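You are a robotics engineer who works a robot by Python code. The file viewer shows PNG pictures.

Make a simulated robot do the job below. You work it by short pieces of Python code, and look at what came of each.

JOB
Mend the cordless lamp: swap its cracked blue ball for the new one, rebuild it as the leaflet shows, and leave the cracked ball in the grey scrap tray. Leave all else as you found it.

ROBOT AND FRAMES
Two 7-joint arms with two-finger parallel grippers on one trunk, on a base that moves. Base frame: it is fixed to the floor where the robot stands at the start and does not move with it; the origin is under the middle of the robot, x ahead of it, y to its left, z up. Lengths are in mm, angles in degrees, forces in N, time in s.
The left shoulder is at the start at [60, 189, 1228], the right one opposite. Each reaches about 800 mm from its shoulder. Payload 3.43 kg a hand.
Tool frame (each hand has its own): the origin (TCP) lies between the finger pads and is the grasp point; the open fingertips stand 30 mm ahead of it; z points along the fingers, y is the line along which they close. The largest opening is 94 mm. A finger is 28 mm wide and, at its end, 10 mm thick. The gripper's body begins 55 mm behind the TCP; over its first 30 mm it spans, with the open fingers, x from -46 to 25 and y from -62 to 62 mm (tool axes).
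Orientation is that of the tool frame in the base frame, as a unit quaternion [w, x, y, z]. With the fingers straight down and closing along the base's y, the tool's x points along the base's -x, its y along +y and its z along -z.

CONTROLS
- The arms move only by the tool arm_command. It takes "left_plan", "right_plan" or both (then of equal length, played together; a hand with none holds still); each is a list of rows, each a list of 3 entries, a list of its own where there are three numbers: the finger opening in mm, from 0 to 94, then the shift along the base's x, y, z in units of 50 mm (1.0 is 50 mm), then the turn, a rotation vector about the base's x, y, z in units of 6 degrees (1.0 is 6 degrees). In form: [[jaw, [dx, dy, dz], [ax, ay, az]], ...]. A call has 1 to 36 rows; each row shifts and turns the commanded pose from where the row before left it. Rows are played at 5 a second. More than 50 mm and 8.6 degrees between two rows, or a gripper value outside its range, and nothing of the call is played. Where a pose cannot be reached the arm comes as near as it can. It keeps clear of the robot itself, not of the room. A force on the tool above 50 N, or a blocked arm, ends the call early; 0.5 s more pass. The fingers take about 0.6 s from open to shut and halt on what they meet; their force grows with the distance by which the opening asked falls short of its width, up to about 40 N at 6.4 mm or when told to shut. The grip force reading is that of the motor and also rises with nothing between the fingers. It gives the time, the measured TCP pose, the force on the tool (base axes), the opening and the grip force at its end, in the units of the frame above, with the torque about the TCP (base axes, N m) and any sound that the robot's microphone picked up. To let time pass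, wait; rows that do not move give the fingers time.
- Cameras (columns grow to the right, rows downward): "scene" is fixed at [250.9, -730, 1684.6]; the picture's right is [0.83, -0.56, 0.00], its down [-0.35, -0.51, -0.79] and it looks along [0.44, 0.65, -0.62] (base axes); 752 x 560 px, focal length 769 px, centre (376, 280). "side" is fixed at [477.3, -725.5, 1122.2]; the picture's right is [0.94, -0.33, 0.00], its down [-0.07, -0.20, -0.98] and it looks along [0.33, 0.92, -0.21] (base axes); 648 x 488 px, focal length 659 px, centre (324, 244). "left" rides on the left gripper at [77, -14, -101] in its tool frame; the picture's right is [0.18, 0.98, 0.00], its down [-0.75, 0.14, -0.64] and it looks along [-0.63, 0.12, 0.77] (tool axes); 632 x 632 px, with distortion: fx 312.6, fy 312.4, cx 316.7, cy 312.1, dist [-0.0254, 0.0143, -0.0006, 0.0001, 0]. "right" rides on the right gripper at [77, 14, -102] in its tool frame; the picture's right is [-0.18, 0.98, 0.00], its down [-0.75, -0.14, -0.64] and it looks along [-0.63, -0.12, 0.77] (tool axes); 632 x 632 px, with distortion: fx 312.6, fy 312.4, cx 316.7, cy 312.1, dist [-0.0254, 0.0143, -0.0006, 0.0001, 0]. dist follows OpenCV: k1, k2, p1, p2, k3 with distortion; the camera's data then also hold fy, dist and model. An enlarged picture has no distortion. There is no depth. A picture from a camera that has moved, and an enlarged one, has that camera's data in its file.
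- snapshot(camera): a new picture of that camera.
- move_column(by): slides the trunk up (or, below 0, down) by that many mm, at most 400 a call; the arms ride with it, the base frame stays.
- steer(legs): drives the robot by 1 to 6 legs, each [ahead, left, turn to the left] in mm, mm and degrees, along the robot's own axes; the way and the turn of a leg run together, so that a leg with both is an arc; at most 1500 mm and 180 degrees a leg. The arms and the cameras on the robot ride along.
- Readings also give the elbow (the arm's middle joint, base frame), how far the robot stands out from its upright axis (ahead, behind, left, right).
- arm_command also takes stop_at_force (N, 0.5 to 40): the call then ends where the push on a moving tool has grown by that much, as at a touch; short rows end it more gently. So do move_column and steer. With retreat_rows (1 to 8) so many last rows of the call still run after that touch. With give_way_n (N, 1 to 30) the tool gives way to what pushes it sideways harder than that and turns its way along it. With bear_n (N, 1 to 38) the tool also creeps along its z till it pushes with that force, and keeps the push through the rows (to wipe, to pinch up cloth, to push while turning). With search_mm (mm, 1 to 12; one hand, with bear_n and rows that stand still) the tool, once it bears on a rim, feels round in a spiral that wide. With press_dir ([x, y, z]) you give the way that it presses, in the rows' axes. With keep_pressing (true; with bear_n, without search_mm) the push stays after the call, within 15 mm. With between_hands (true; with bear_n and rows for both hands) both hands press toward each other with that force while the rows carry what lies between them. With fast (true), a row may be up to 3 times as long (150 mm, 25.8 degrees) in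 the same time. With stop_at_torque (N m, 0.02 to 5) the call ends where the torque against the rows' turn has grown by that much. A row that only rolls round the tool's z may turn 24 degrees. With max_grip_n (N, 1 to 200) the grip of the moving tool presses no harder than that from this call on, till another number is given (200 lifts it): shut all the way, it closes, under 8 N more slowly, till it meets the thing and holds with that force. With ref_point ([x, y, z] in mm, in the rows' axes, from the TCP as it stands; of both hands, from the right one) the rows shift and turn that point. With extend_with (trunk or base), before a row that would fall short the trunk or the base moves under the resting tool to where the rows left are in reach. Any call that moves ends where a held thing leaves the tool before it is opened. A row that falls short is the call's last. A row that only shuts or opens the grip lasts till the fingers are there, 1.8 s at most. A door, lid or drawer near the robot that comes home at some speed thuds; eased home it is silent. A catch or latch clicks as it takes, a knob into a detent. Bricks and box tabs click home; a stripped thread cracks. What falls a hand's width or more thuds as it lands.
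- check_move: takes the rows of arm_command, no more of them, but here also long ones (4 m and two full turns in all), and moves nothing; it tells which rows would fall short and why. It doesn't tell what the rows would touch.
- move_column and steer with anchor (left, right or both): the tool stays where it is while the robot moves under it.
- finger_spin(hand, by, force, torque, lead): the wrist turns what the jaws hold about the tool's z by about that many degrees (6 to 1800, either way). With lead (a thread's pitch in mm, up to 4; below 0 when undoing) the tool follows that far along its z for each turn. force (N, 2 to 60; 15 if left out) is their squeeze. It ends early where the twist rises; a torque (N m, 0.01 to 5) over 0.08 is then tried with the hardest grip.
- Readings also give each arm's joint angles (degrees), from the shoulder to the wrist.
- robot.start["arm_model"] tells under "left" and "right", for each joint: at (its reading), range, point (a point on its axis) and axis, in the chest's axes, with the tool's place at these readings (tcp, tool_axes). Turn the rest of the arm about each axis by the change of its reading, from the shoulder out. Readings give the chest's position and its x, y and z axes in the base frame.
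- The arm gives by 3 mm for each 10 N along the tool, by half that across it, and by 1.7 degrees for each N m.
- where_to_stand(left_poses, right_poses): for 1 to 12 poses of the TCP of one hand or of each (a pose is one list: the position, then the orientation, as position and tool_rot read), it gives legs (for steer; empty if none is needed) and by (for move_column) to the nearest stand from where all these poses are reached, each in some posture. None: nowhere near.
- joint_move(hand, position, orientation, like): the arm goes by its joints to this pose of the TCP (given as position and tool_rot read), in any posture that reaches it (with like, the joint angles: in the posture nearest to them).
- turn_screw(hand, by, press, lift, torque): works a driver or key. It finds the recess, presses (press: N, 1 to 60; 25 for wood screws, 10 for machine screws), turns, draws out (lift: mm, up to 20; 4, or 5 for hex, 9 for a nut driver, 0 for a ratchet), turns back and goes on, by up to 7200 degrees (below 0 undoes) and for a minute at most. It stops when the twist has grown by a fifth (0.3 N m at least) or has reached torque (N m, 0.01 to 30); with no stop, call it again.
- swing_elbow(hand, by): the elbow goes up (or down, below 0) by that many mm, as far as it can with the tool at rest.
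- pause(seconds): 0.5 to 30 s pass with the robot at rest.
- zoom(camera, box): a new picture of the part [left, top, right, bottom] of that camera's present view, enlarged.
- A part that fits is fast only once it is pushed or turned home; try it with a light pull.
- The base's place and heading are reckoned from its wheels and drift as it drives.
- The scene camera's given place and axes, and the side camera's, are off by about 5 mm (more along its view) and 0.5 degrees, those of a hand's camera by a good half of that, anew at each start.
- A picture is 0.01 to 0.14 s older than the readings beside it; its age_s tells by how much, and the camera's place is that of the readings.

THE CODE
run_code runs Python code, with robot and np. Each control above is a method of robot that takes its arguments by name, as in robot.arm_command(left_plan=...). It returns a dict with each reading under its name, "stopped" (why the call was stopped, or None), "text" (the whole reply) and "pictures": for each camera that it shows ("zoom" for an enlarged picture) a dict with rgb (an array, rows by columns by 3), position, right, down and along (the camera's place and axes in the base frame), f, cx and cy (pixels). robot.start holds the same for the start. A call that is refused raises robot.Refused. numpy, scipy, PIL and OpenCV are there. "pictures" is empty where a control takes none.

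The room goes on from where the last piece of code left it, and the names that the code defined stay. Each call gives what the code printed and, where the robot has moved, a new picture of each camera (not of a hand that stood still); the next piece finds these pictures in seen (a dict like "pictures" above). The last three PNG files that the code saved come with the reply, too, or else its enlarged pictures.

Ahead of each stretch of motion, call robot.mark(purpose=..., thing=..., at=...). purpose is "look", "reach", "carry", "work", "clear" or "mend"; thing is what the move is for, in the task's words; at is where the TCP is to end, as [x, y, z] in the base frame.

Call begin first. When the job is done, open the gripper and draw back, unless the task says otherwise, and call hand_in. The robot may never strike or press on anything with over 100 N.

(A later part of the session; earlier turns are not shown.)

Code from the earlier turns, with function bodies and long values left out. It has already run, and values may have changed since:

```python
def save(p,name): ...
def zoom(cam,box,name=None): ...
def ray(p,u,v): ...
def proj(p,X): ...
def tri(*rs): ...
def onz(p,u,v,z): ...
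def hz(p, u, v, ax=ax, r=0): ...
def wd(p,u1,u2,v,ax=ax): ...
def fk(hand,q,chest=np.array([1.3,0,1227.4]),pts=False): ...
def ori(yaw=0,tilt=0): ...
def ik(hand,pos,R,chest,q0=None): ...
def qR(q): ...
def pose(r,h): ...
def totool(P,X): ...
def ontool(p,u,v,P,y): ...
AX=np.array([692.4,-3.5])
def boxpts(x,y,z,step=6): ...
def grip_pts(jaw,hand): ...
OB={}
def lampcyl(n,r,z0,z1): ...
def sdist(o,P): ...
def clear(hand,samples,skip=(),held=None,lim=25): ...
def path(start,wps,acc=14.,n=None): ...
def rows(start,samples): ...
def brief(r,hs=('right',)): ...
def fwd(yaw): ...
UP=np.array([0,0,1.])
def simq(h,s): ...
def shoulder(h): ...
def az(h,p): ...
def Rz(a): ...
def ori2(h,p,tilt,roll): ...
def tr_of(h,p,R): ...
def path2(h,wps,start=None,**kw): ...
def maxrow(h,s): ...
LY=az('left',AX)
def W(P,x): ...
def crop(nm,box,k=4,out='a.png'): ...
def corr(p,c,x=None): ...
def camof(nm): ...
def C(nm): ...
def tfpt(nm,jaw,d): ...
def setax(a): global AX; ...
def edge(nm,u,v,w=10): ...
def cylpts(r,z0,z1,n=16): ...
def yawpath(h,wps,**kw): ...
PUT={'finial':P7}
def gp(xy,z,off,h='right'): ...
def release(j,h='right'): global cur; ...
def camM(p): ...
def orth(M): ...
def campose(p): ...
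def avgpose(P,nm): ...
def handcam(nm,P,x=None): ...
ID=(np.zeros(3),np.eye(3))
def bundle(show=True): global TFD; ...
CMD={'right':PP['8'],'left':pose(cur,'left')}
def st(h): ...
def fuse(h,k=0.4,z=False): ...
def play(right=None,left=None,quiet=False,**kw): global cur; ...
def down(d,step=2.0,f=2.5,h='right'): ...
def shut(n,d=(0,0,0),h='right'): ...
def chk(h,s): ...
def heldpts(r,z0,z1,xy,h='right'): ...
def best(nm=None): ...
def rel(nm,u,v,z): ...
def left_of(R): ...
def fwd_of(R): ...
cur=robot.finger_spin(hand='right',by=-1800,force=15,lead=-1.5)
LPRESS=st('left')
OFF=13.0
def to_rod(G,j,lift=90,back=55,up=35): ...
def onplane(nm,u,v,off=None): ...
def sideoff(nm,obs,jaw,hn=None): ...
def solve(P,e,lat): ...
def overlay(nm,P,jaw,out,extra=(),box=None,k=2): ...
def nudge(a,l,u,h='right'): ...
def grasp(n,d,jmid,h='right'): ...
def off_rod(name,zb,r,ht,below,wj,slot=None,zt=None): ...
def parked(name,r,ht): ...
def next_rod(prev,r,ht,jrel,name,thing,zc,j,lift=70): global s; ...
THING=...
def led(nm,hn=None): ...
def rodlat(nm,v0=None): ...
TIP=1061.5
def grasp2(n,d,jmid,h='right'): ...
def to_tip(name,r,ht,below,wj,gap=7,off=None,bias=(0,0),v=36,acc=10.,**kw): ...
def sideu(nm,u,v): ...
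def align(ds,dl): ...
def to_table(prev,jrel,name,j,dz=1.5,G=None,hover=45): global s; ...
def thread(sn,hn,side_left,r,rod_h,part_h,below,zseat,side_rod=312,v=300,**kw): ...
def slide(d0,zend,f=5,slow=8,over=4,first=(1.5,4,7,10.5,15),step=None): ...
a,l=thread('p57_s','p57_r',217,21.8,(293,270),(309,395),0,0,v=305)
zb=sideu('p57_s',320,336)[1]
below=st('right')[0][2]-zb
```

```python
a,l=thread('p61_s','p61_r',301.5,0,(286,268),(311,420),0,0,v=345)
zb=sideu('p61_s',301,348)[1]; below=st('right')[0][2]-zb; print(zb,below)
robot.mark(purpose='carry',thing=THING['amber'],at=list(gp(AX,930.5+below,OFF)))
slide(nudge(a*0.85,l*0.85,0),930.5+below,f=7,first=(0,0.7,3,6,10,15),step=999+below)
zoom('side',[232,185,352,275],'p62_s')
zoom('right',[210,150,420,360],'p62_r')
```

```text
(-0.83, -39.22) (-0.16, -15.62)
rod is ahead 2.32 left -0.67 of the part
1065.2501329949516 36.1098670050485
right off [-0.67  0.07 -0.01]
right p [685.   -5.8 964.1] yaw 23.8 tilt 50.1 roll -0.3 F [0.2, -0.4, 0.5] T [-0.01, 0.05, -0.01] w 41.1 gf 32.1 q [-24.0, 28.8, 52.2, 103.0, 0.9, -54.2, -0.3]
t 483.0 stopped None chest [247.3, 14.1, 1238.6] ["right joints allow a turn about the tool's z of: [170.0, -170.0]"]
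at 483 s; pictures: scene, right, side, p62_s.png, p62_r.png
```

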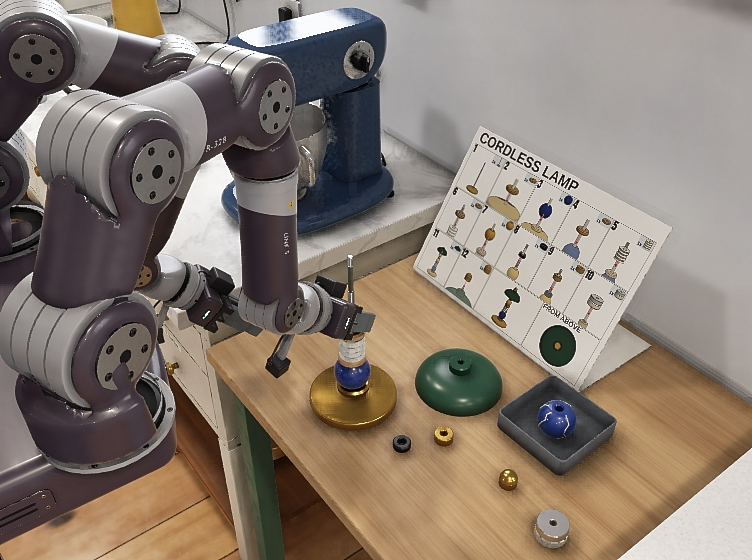

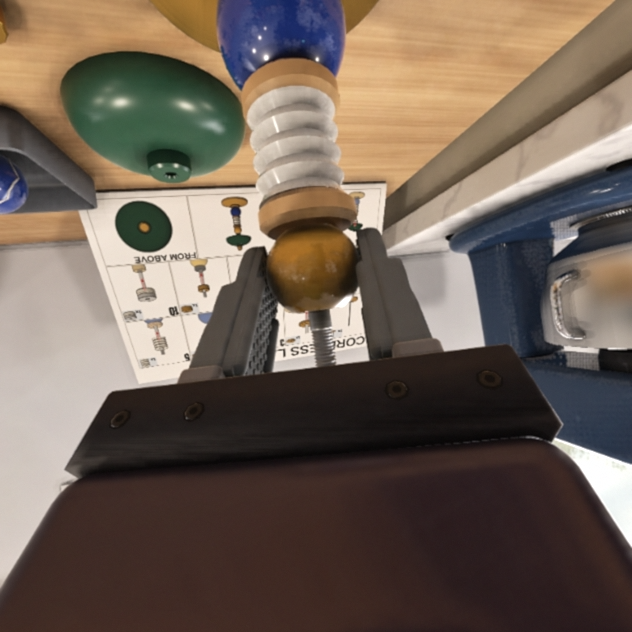

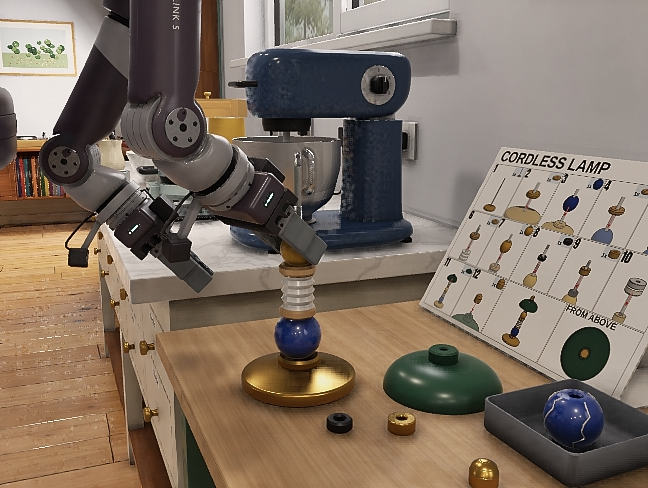

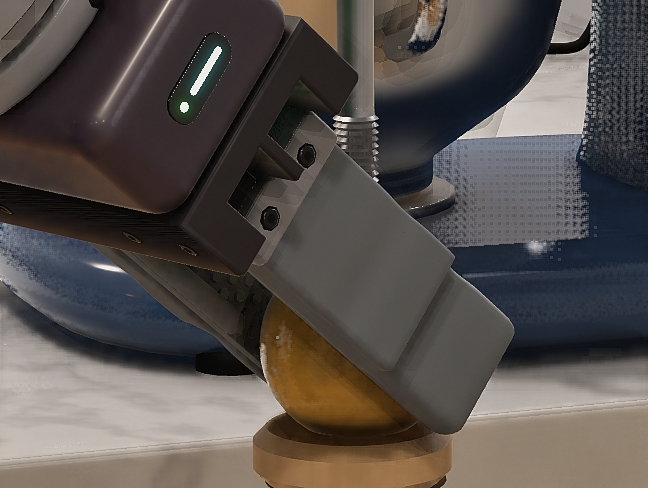

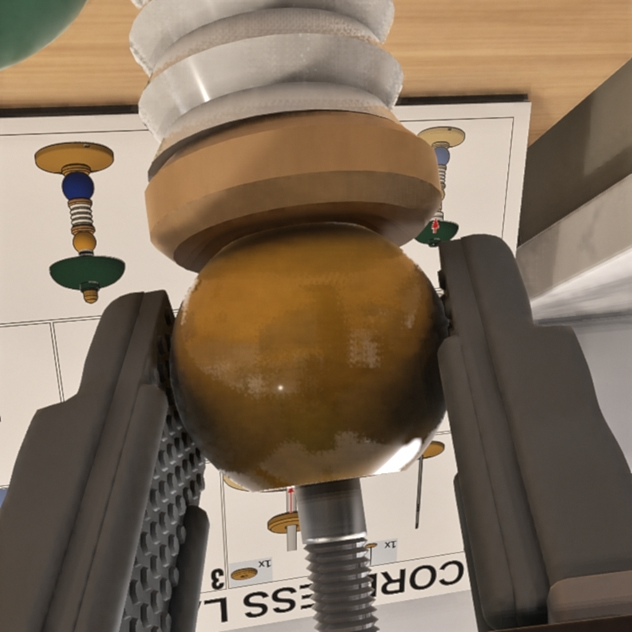

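```python
lampcyl('amber',21.2,935,962); print(PUT['black'][0])
if to_table('amber',56,'black',44,dz=2.0):
    zoom('right',[220,150,410,340],'p63_r')
```

```text
[ 691.63 -125.69  809.8 ]
[ 691.63 -125.69  811.8 ] {('table', 'f'): (1.2, 10), ('amber', 'f'): (6.1, 0), ('disc2', 'f'): (7.8, 0), ('blackP', 'f'): (8.0, 10), ('table', 'b'): (15.5, 10), ('base', 'f'): (18.4, 10), ('rib', 'f'): (18.9, 0), ('rod', 'f'): (22.3, 0), ('nutP', 'f'): (23.9, 10)}
every row is in reach 11 (np.float64(39.1), np.float64(4.1))
right off [-2.93 -0.21  0.5 ]
right p [ 688.7 -125.9  812.3] yaw 7.6 tilt 50.4 roll -0.0 F [-0.5, 0.0, -0.8] T [-0.03, 0.0, -0.05] w 44.6 gf 0.1 q [-6.6, 59.6, 58.5, 76.7, -0.3, -65.5, -0.1]
t 486.2 stopped None chest [247.6, 13.9, 1238.6] ["right joints allow a turn about the tool's z of: [170.0, -170.0]"]
at 486 s; pictures: scene, right, side, p63_r.png
```

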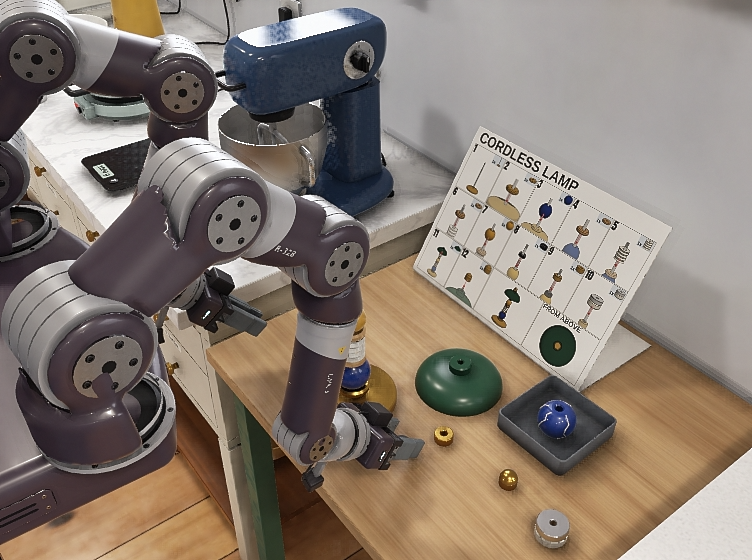

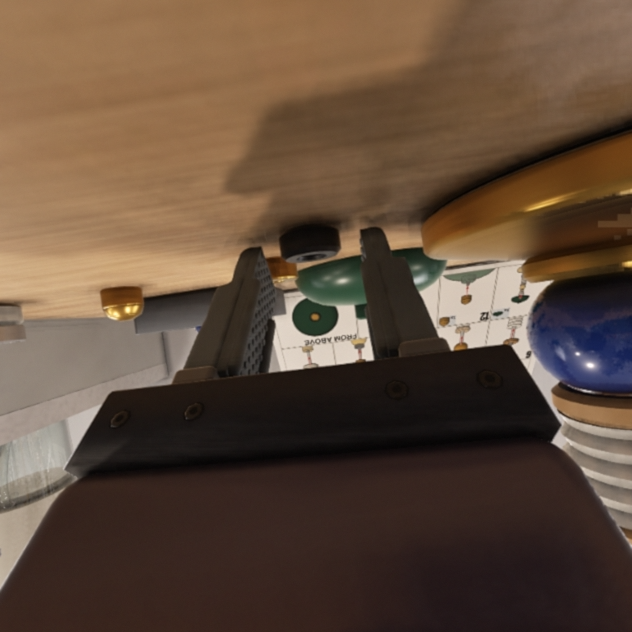

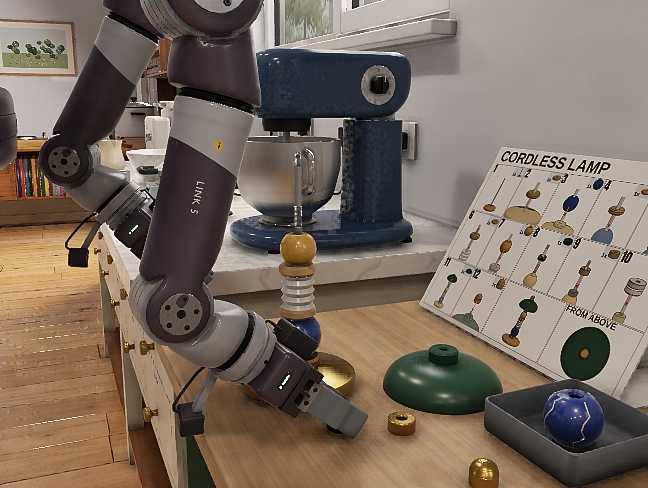

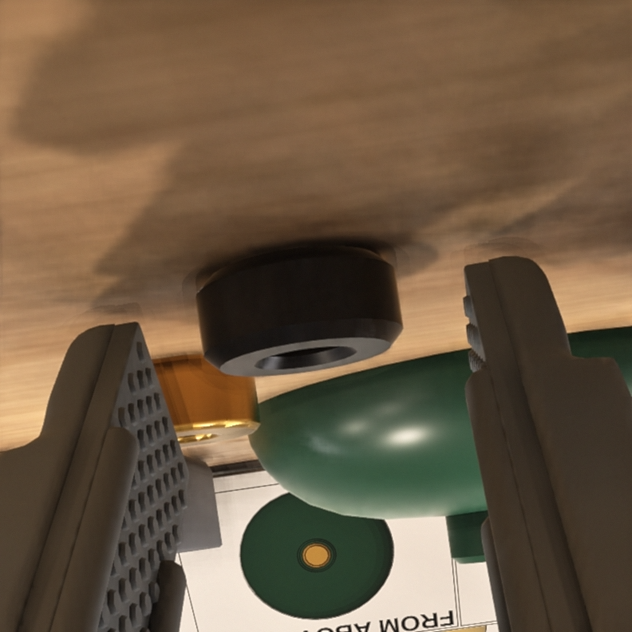

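```python
grasp2(22,nudge(0.6,-0.2,-1.6),35)
zoom('right',[220,150,410,340],'p64_r')
```

```text
right off [-0.58 -0.01 -0.5 ]
right p [ 690.5 -125.9  809.9] yaw 7.5 tilt 50.4 roll 0.0 F [-0.7, 0.2, 0.6] T [0.03, 0.01, 0.04] w 27.9 gf 19.1 q [-6.6, 60.1, 58.3, 76.3, -0.3, -65.1, -0.1]
t 487.6 stopped None chest [247.6, 13.8, 1238.6] ["right joints allow a turn about the tool's z of: [170.0, -170.0]"]
at 488 s; pictures: scene, right, side, p64_r.png
```

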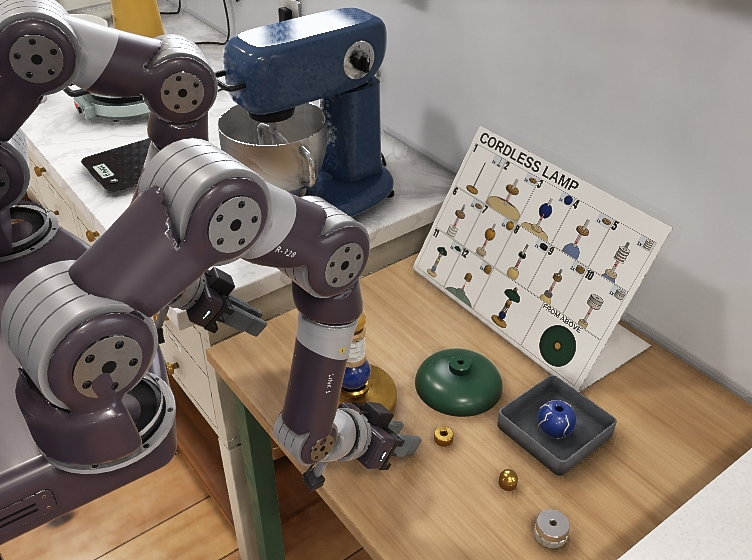

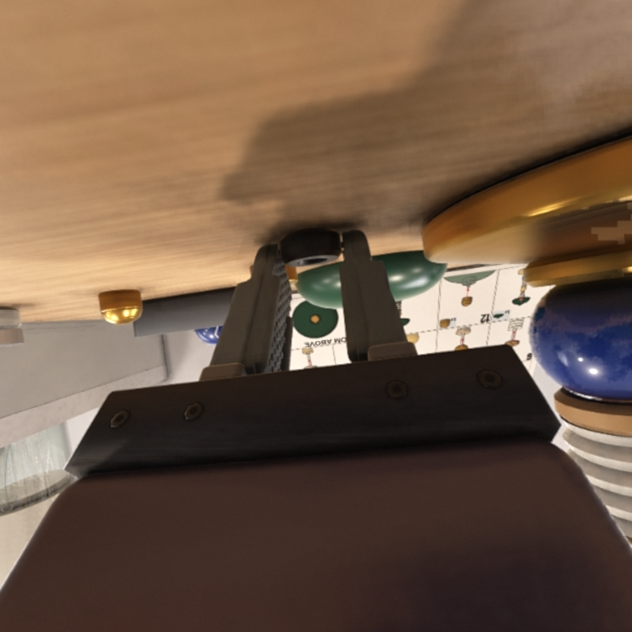

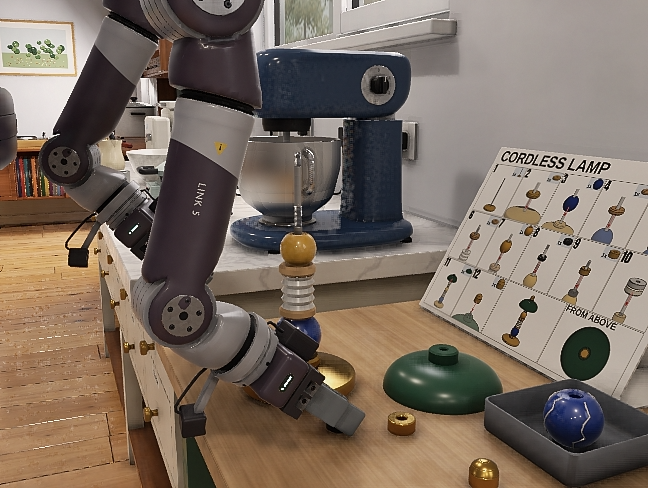

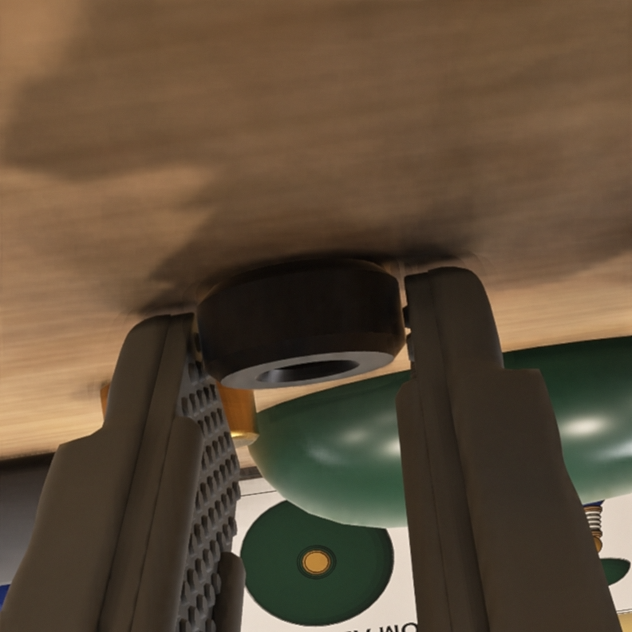

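```python
if to_tip('black',14,12,32,28,bias=(-1.2,-0.8)):
    zoom('side',[240,85,360,175],'p65_s')
    zoom('right',[210,130,420,340],'p65_r')
```

```text
[ 684.5    -6.39 1100.5 ] {('table', 'h'): (1.2, 0), ('table', 'f'): (3.2, 0), ('rod', 'h'): (10.6, 15), ('rod', 'f'): (12.2, 15), ('table', 'b'): (16.9, 0)}
every row is in reach 16 (np.float64(35.9), np.float64(4.0))
right off [ 2.2  -0.21 -0.5 ]
right p [ 686.7   -6.6 1100. ] yaw 23.8 tilt 49.9 roll -0.0 F [0.1, 0.1, -0.7] T [-0.03, -0.01, -0.02] w 27.9 gf 19.2 q [-23.8, 3.9, 41.6, 118.7, 0.8, -34.2, -0.3]
t 491.3 stopped None chest [247.2, 14.0, 1238.6] ["right joints allow a turn about the tool's z of: [170.0, -170.0]"]
at 491 s; pictures: scene, right, side, p65_s.png, p65_r.png
```

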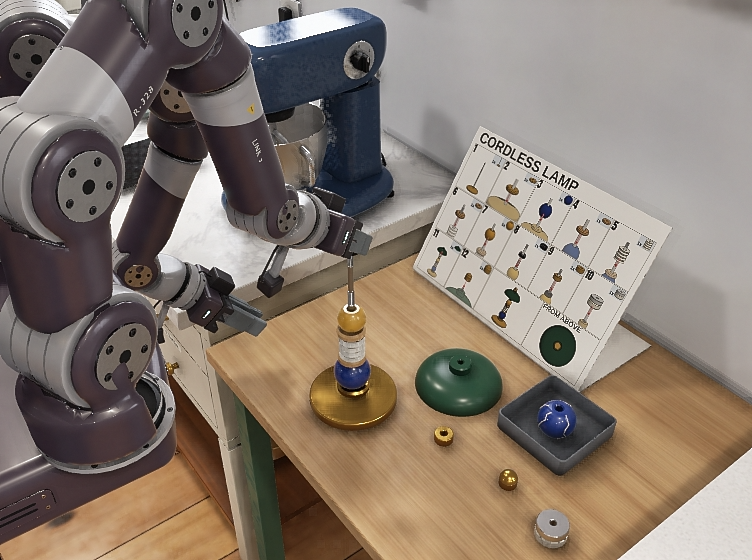

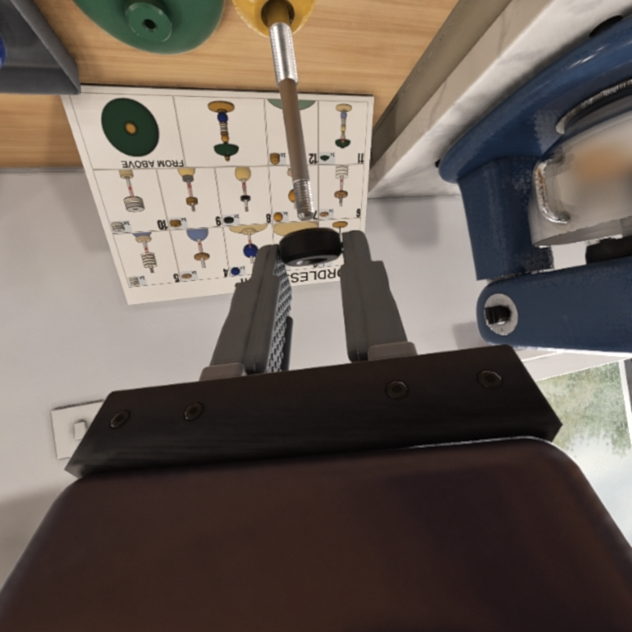

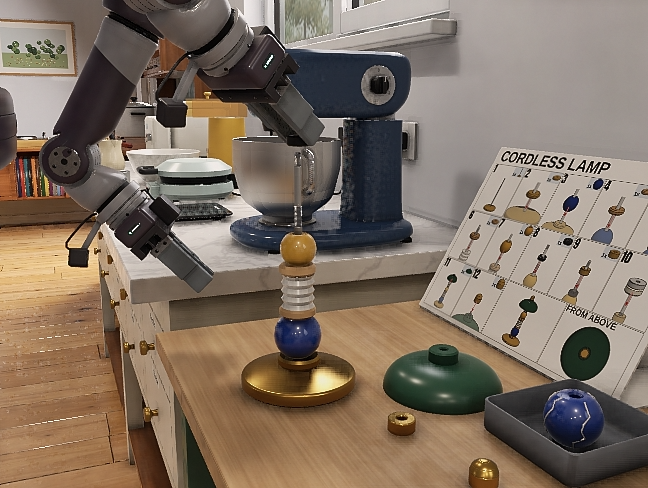

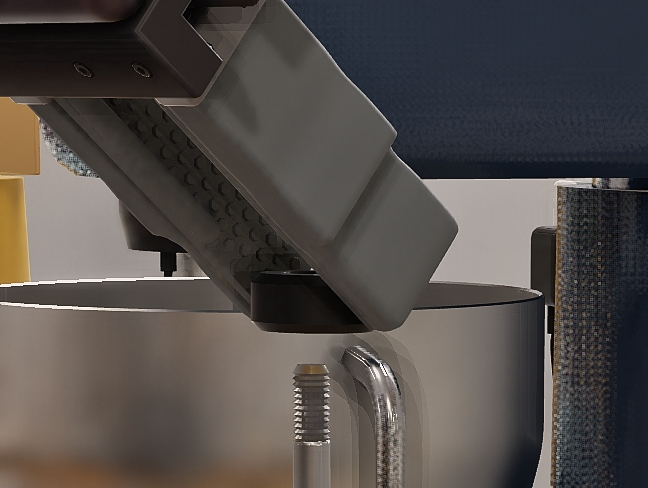

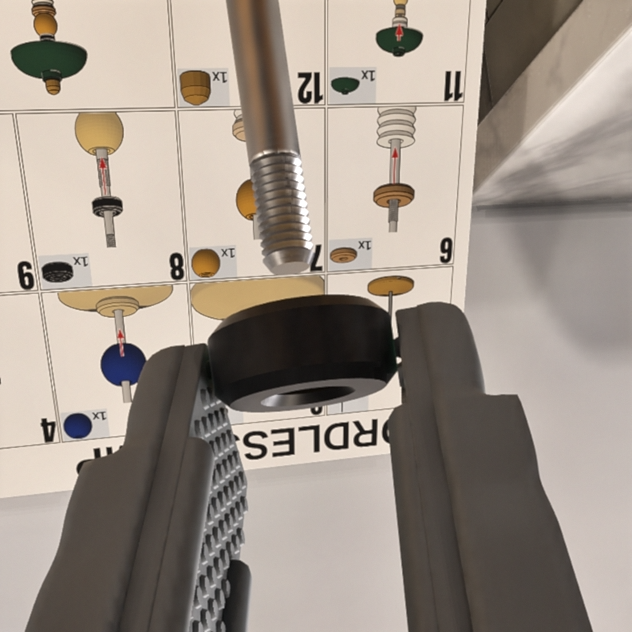

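```python
a,l=thread('p65_s','p65_r',251,14,(289,267),(308.5,395),0,0,v=305)
zb=sideu('p65_s',317,331)[1]; below=st('right')[0][2]-zb; print(zb,below)
robot.mark(purpose='carry',thing=THING['black'],at=list(gp(AX,966.5+below,OFF)))
slide(nudge(a*0.75,l*0.8,0),966.5+below,f=6.5,over=5,first=(0.3,1.5,4,7,10.5,15),step=999+below)
zoom('side',[232,165,352,255],'p66_s')
zoom('right',[220,150,410,340],'p66_r')
```

```text
(-0.2, -39.25) (0.05, -19.43)
rod is ahead -1.83 left -0.25 of the part
1068.8151448375552 31.484855162444774
right off [0.19 0.21 4.62]
right p [684.4  -7.  998.5] yaw 24.0 tilt 50.4 roll -0.1 F [0.5, 0.3, 0.4] T [0.03, 0.0, 0.01] w 27.9 gf 19.7 q [-23.5, 21.1, 52.0, 107.2, 0.0, -50.7, -0.1]
t 498.1 stopped stopped in row 21 (right hand): the force on the tool changed by as much as was asked; the commanded pose now lies on the row's line, as far along as the tool got chest [247.3, 14.2, 1238.5] ["right joints allow a turn about the tool's z of: [170.0, -170.0]", "stopped in row 21 (right hand): the force on the tool changed by as much as was asked; the commanded pose now lies on the row's line, as far along as the tool got"]
at 498 s; pictures: scene, right, side, p66_s.png, p66_r.png
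```

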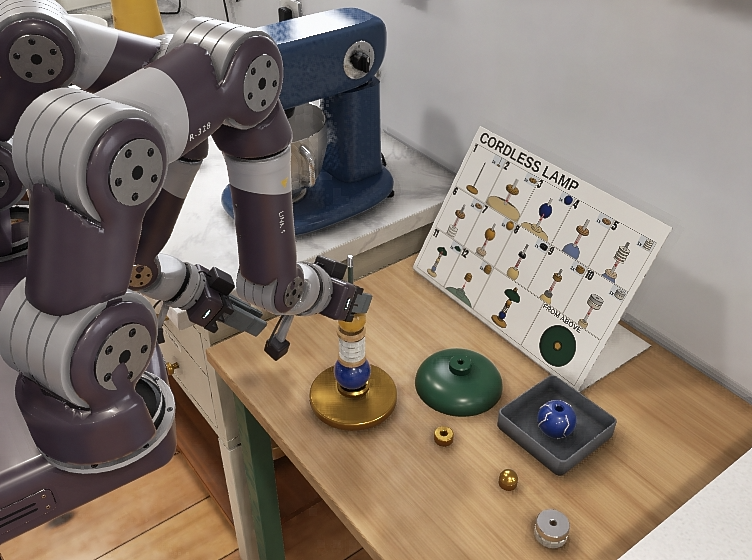

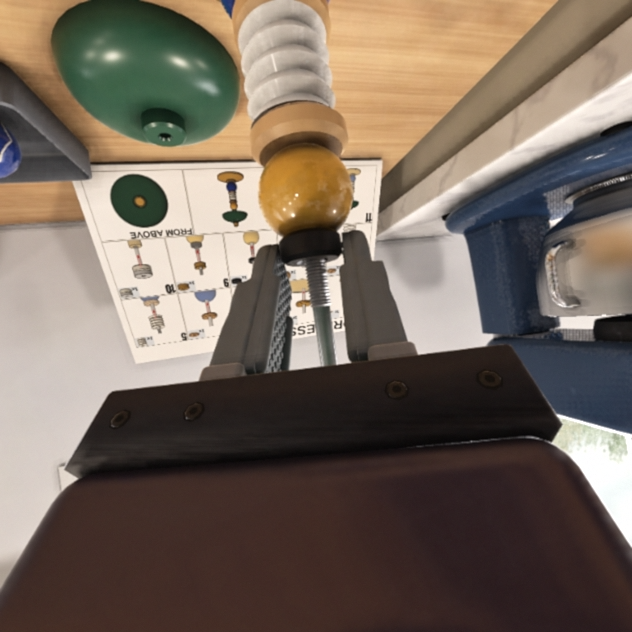

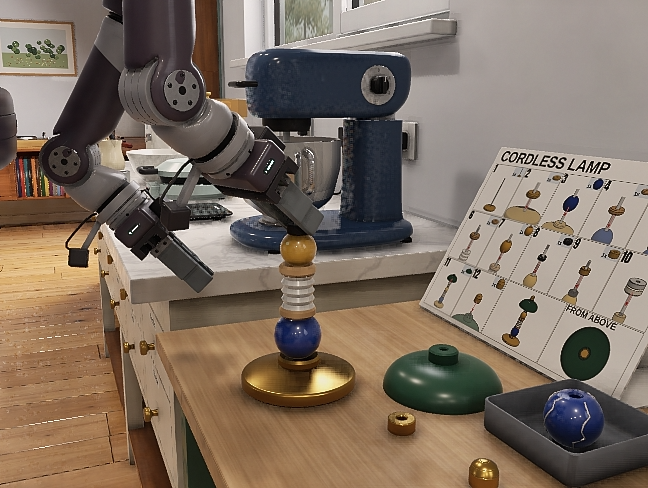

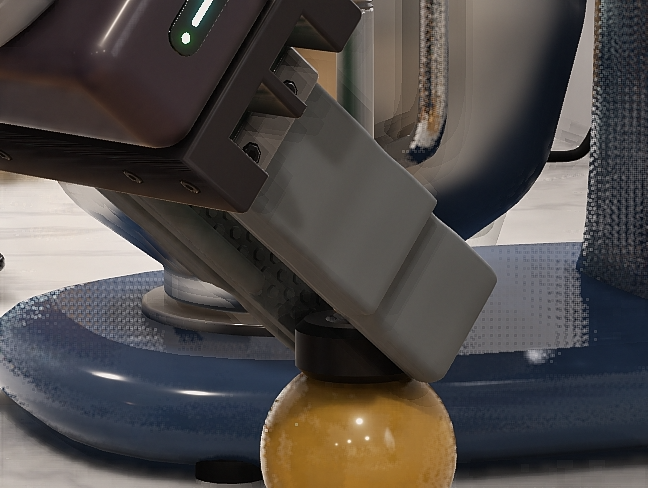

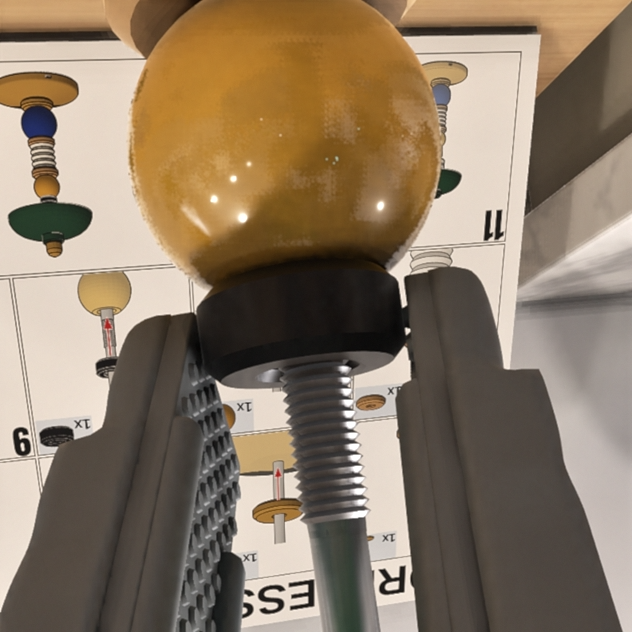

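```python
lampcyl('black',14,966.5,979)
robot.mark(purpose='clear',thing=THING['black'],at=list(st('right')[0]))
release(42)
p0,R0,_=st('right'); G=np.r_[PUT['nut'][0][:2],813.5]; print(PUT['nut'][0])
s=path2('right',[dict(p=p0-fwd_of(R0)*50+UP*10,r=22,v=30),dict(p=G+[-35,10,150],t=15,r=60),dict(p=G+UP*60,t=0,o=0,j=46,r=35),dict(p=G,v=20)])
print(clear('right',s));chk('right',s)
CMD['left']=pose(cur,'left')
Lp=LPRESS[0]+[0.3,-0.3,6.5]
sL=[st('left')]*4+path2('left',[dict(p=Lp-fwd(LY)*25+UP*35,t=45,r=28,v=28),dict(p=Lp,v=14)])
print(Lp,clear('left',sL));chk('left',sL)
robot.mark(purpose='reach',thing='brass nut (left hand to steady the foot)',at=list(G))
play(right=s,left=sL)
zoom('right',[210,180,420,390],'p67_r')
zoom('side',[200,300,440,450],'p67_s')
```

```text
[ 764.42 -148.96  815.2 ]
{('table', 'f'): (3.0, 13), ('black', 'f'): (5.6, 0), ('nutP', 'f'): (8.0, 12), ('amber', 'f'): (8.1, 0), ('rod', 'f'): (14.6, 0), ('shadeP', 'f'): (17.2, 13)}
every row is in reach 14 (np.float64(37.2), np.float64(8.5))
[638.6  30.4 837.1] {('base', 'f'): (5.9, 11), ('ball', 'f'): (6.2, 11), ('dome', 'f'): (10.1, 11), ('brass', 'f'): (13.3, 11)}
every row is in reach 12 (np.float64(26.5), np.float64(3.9))
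right off [ 0.38 -1.24  1.  ]
left off [-0.7  0.4  1.3]
right p [ 764.8 -150.2  814.5] yaw 3.6 tilt 0.3 roll 0.2 F [0.1, -0.5, 0.1] T [-0.01, 0.01, 0.03] w 46.0 gf 0.1 q [-2.5, 69.4, 23.5, 61.3, 0.3, 25.8, -0.7]
left p [637.9  30.8 838.4] yaw -27.7 tilt 45.1 roll 0.5 F [0.6, -0.5, -0.4] T [-0.01, -0.01, -0.01] w 16.0 gf 0.1 q [-28.0, 50.9, 57.0, 86.8, 0.0, -60.0, -0.7]
t 501.9 stopped None chest [249.0, 12.6, 1234.5] ["left joints allow a turn about the tool's z of: [170.0, -170.0]", "right joints allow a turn about the tool's z of: [170.0, -170.0]"]
at 502 s; pictures: scene, right, left, side, p67_r.png, p67_s.png
```

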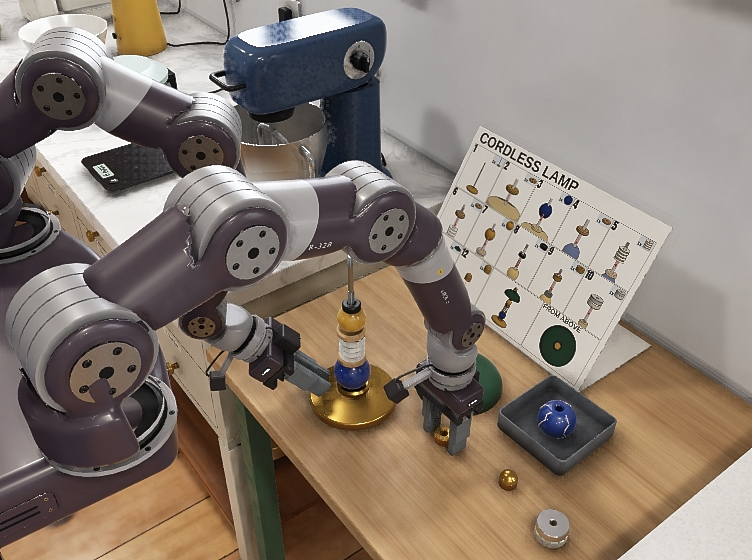

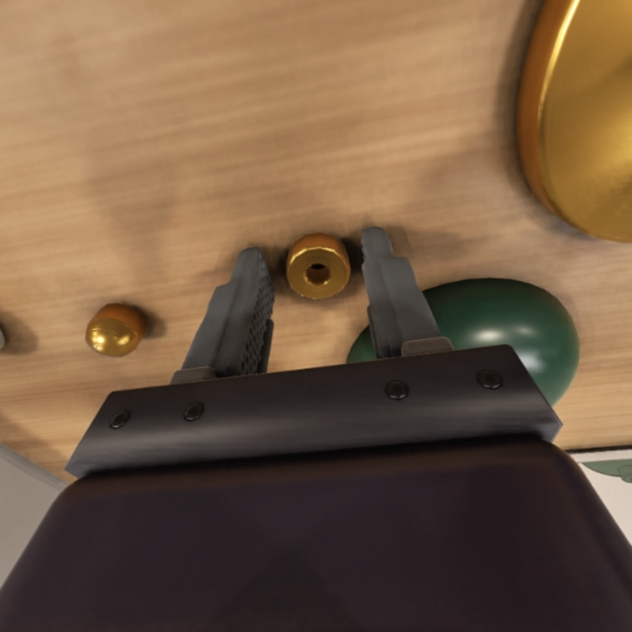

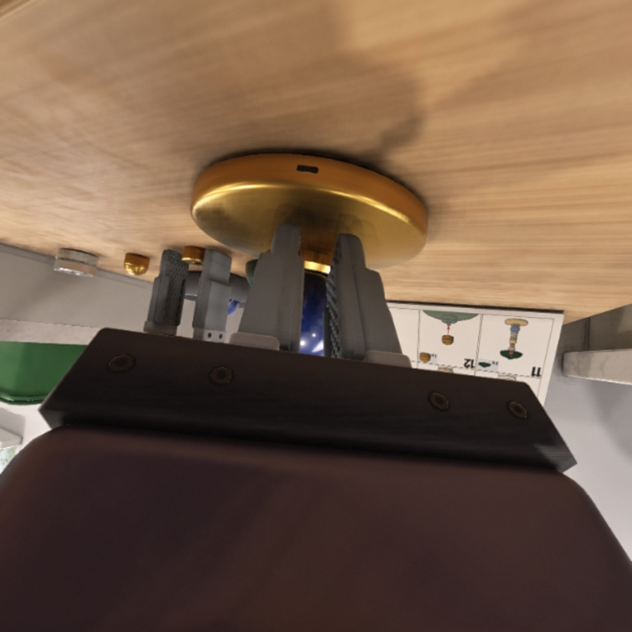

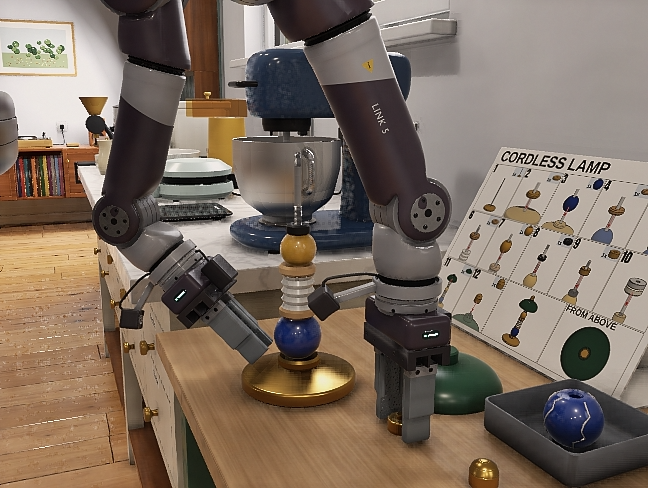

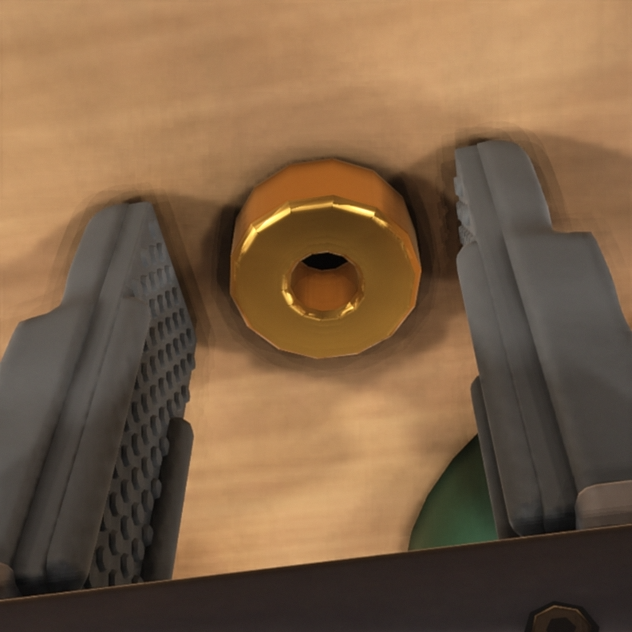

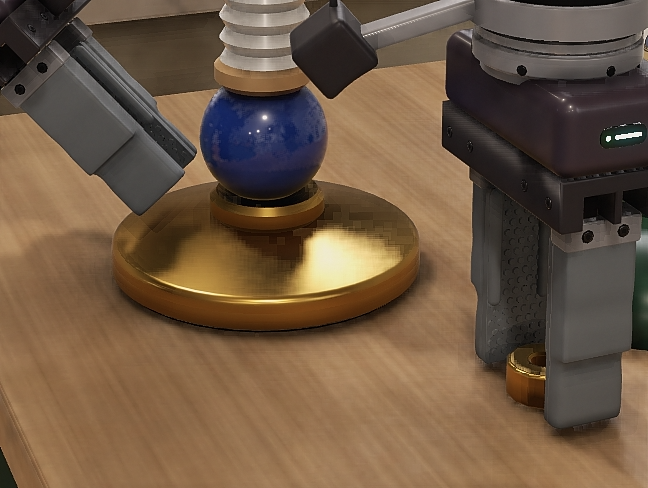

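```python
X,d=rel('p67_r',324,285,794)
P,e=sideoff('p67_s',{'scrA':(587.5,236.5),'scrB':(623.5,231)},46,'p67_r')
robot.mark(purpose='work',thing='hold the lamp foot down',at=list(LPRESS[0]))
cur=robot.arm_command(left_plan=[[16,[0,0,0],[0,0,0]]]*4,bear_n=15,press_dir=[0,0,-1],keep_pressing=True); brief(cur,('left','right'))
zoom('right',[210,180,420,390],'p68_r')
```

```text
world [ 764.   -148.77  794.  ] ahead -0.46 left 1.40
hand seen off by (right, up): [[-1.8, -1.7], [-1.66, -2.0]]
left p [637.6  29.2 829.6] yaw -28.0 tilt 45.7 roll 0.4 F [-1.0, 2.1, 17.4] T [-0.18, -0.09, -0.03] w 15.9 gf 0.1 q [-28.0, 53.2, 57.0, 84.8, -0.1, -60.8, -0.6]
right p [ 761.3 -150.4  813.2] yaw 3.6 tilt 0.1 roll 0.1 F [-0.3, 0.1, -0.3] T [0.03, 0.02, 0.03] w 46.0 gf 0.1 q [-2.5, 69.6, 23.5, 61.1, 0.3, 25.8, -0.7]
t 502.8 stopped None chest [245.9, 13.3, 1236.0] ["left joints allow a turn about the tool's z of: [170.0, -170.0]"]
at 503 s; pictures: scene, left, side, p68_r.png
```

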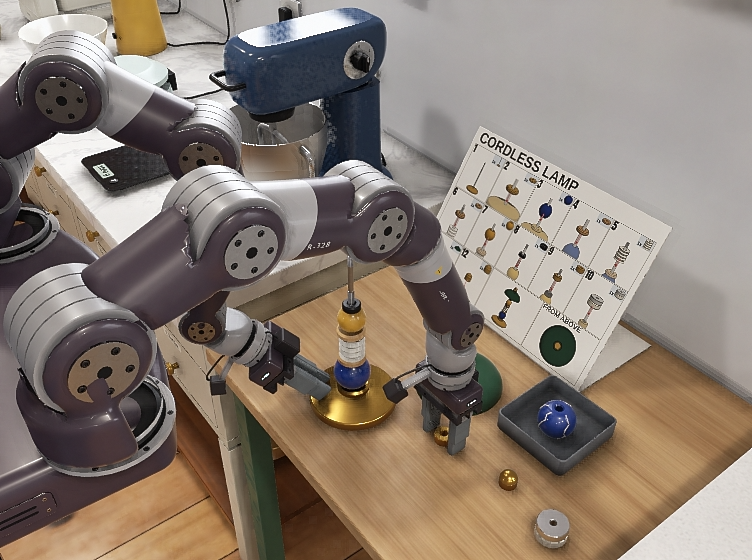

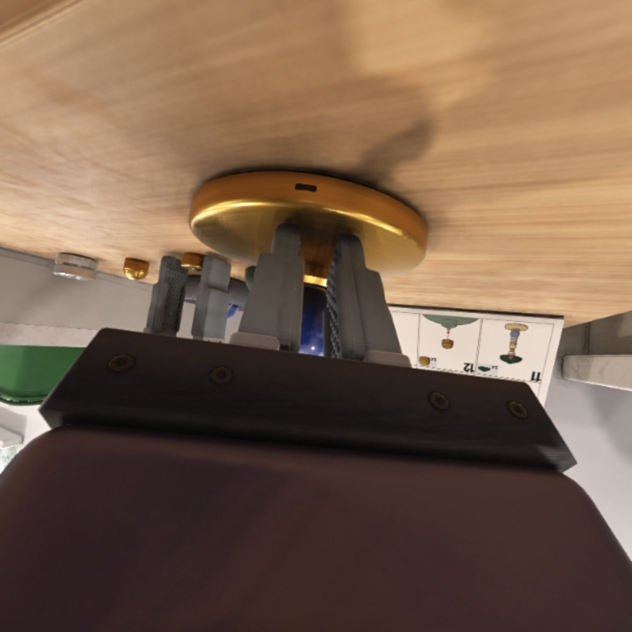

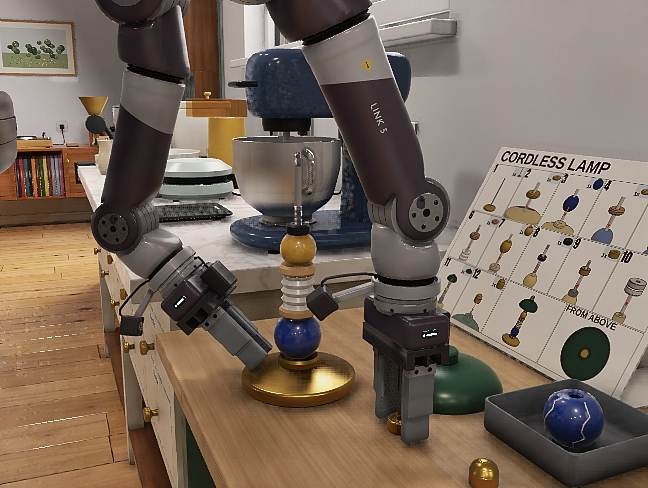

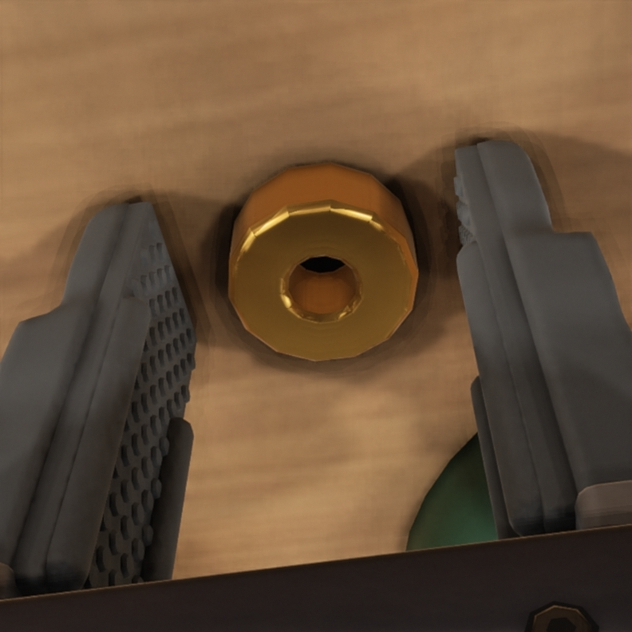

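```python
zoom('side',[345,340,465,450],'p68_s')
zoom('scene',[400,385,500,460],'p68_c')
Xn,en=tri(ray(C('p36_s'),453,203),ray(C('p36_c'),317,15)); print(Xn,en)
q=handcam('p68_r',ID)
a1=ray(q,228.5,290)[1];a2=ray(q,418,280)[1];o,d=ray(q,322,288)
D=14.9/np.sin(np.arccos(a1@a2)/2); print('by size',o+d*D)
for z in (18,19,20,21): print(o+d*(z-o[2])/d[2])
```

```text
[ 763.41 -147.59  791.02] [0.11, 0.11]
by size [-1.72  0.65 22.54]
[ 1.2   1.17 18.  ]
[ 0.56  1.05 19.  ]
[-0.09  0.94 20.  ]
[-0.73  0.82 21.  ]
at 503 s; pictures: p68_s.png, p68_c.png
```

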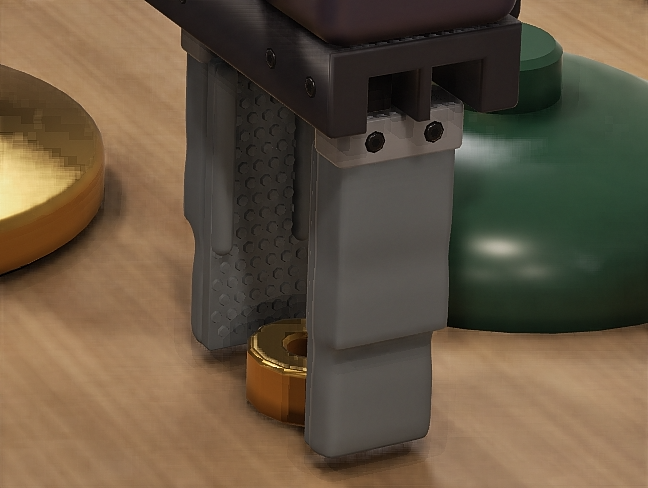

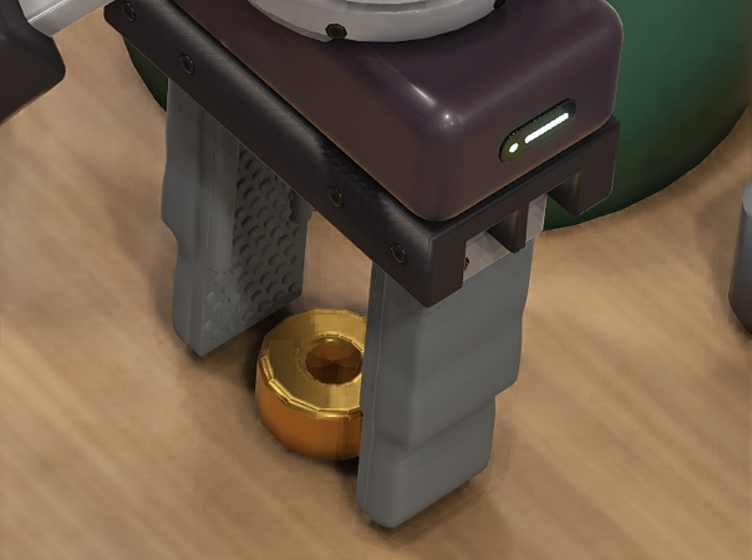

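```python
Xf,e1=tri(ray(C('p68_s'),210,350),ray(C('p68_c'),200,356));Xh,e2=tri(ray(C('p36_s'),453,203),ray(C('p68_c'),333,360))
R=best('p68_r')[1]; tcp=Xf-R@tfpt('farTip',46,TFD['farTip']); print(Xf,e1,Xh,e2,tcp,R.T@(Xh-tcp))
```

```text
[ 746.74 -126.45  782.06] [0.26, 0.26] [ 762.75 -149.01  791.84] [0.05, 0.05] [ 762.33 -149.4   812.09] [-0.46  0.33 20.25]
at 503 s; pictures: none, as the robot has not moved
```

```python
CMD['right']=(np.array([763.2,-150.0,813.5]),CMD['right'][1])
grasp2(22,nudge(0.3,0.6,-0.8),37)
zoom('right',[210,180,420,390],'p69_r')
def to_tip_top(name,r,ht,below,wj,tilt=0,roll=0,off=0,gap=6,bias=(0,0,0),v=38,over=18):
    p0,R0,_=st('right'); c=p0+fwd_of(R0)*off; OB.pop(name+'P',None); OB.pop(name,None)
    G=gp(AX,TIP+gap+below,off)+np.array(bias)
    d=G-p0; d[2]=0; L=np.linalg.norm(d); u=d/L
    s=path2('right',[dict(p=p0+UP*4,v=4),dict(p=p0+UP*min(170,max(110,L*0.9)),r=70,v=v),dict(p=G-u*min(r+65,L*0.62)+UP*(over+8),t=tilt,o=roll,r=45,v=v),dict(p=G+UP*over,r=14,v=28),dict(p=G,v=12)],acc=11.)
    cc=clear('right',[(p,R,wj) for p,R,j in s],held=heldpts(r,p0[2]-below,p0[2]-below+ht,c[:2]));print(G,cc)
    t=robot.check_move(right_plan=rows(st('right'),s)[:36])['text'];print(t,len(s),maxrow('right',s))
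    bad=[k for k,v in cc.items() if v[0]<4 and k[0]!='table']
    if t.startswith('every row') and not bad:
        robot.mark(purpose='carry',thing=THING[name],at=list(G)); play(right=s); return True
    print('NOT PLAYED',bad); return False
if 26<cur['right_grip_width']<32 and to_tip_top('nut',15,14,33.5,29):
    zoom('side',[240,85,360,175],'p70_s')
    zoom('right',[210,150,420,360],'p70_r')
    zoom('scene',[300,205,400,280],'p70_c')
```

```text
right off [-0.06 -1.22 -2.  ]
right p [ 763.4 -150.6  810.7] yaw 3.6 tilt 0.3 roll 0.2 F [1.2, -0.2, 0.1] T [-0.01, 0.01, 0.02] w 29.8 gf 19.7 q [-2.5, 70.1, 23.1, 60.6, 0.4, 26.4, -0.8]
t 504.5 stopped None chest [247.2, 13.3, 1235.6] ["right joints allow a turn about the tool's z of: [170.0, -170.0]"]
[ 695.58   -0.54 1101.  ] {('table', 'h'): (1.2, 0), ('table', 'f'): (4.7, 0), ('rod', 'h'): (11.5, 16), ('rod', 'f'): (13.5, 16), ('shadeP', 'f'): (22.2, 0)}
every row is in reach 17 (np.float64(36.0), np.float64(3.8))
right off [1.42 0.04 0.5 ]
right p [ 697.    -0.5 1101.5] yaw 23.9 tilt 0.2 roll -0.1 F [-0.2, 0.5, -1.3] T [-0.01, 0.01, 0.0] w 29.8 gf 19.6 q [-23.7, 25.3, 20.1, 87.5, -0.2, 47.2, 0.6]
t 508.3 stopped None chest [246.7, 14.2, 1235.2] ["right joints allow a turn about the tool's z of: [170.0, -170.0]"]
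at 508 s; pictures: scene, right, side, p70_s.png, p70_r.png, p70_c.png
```

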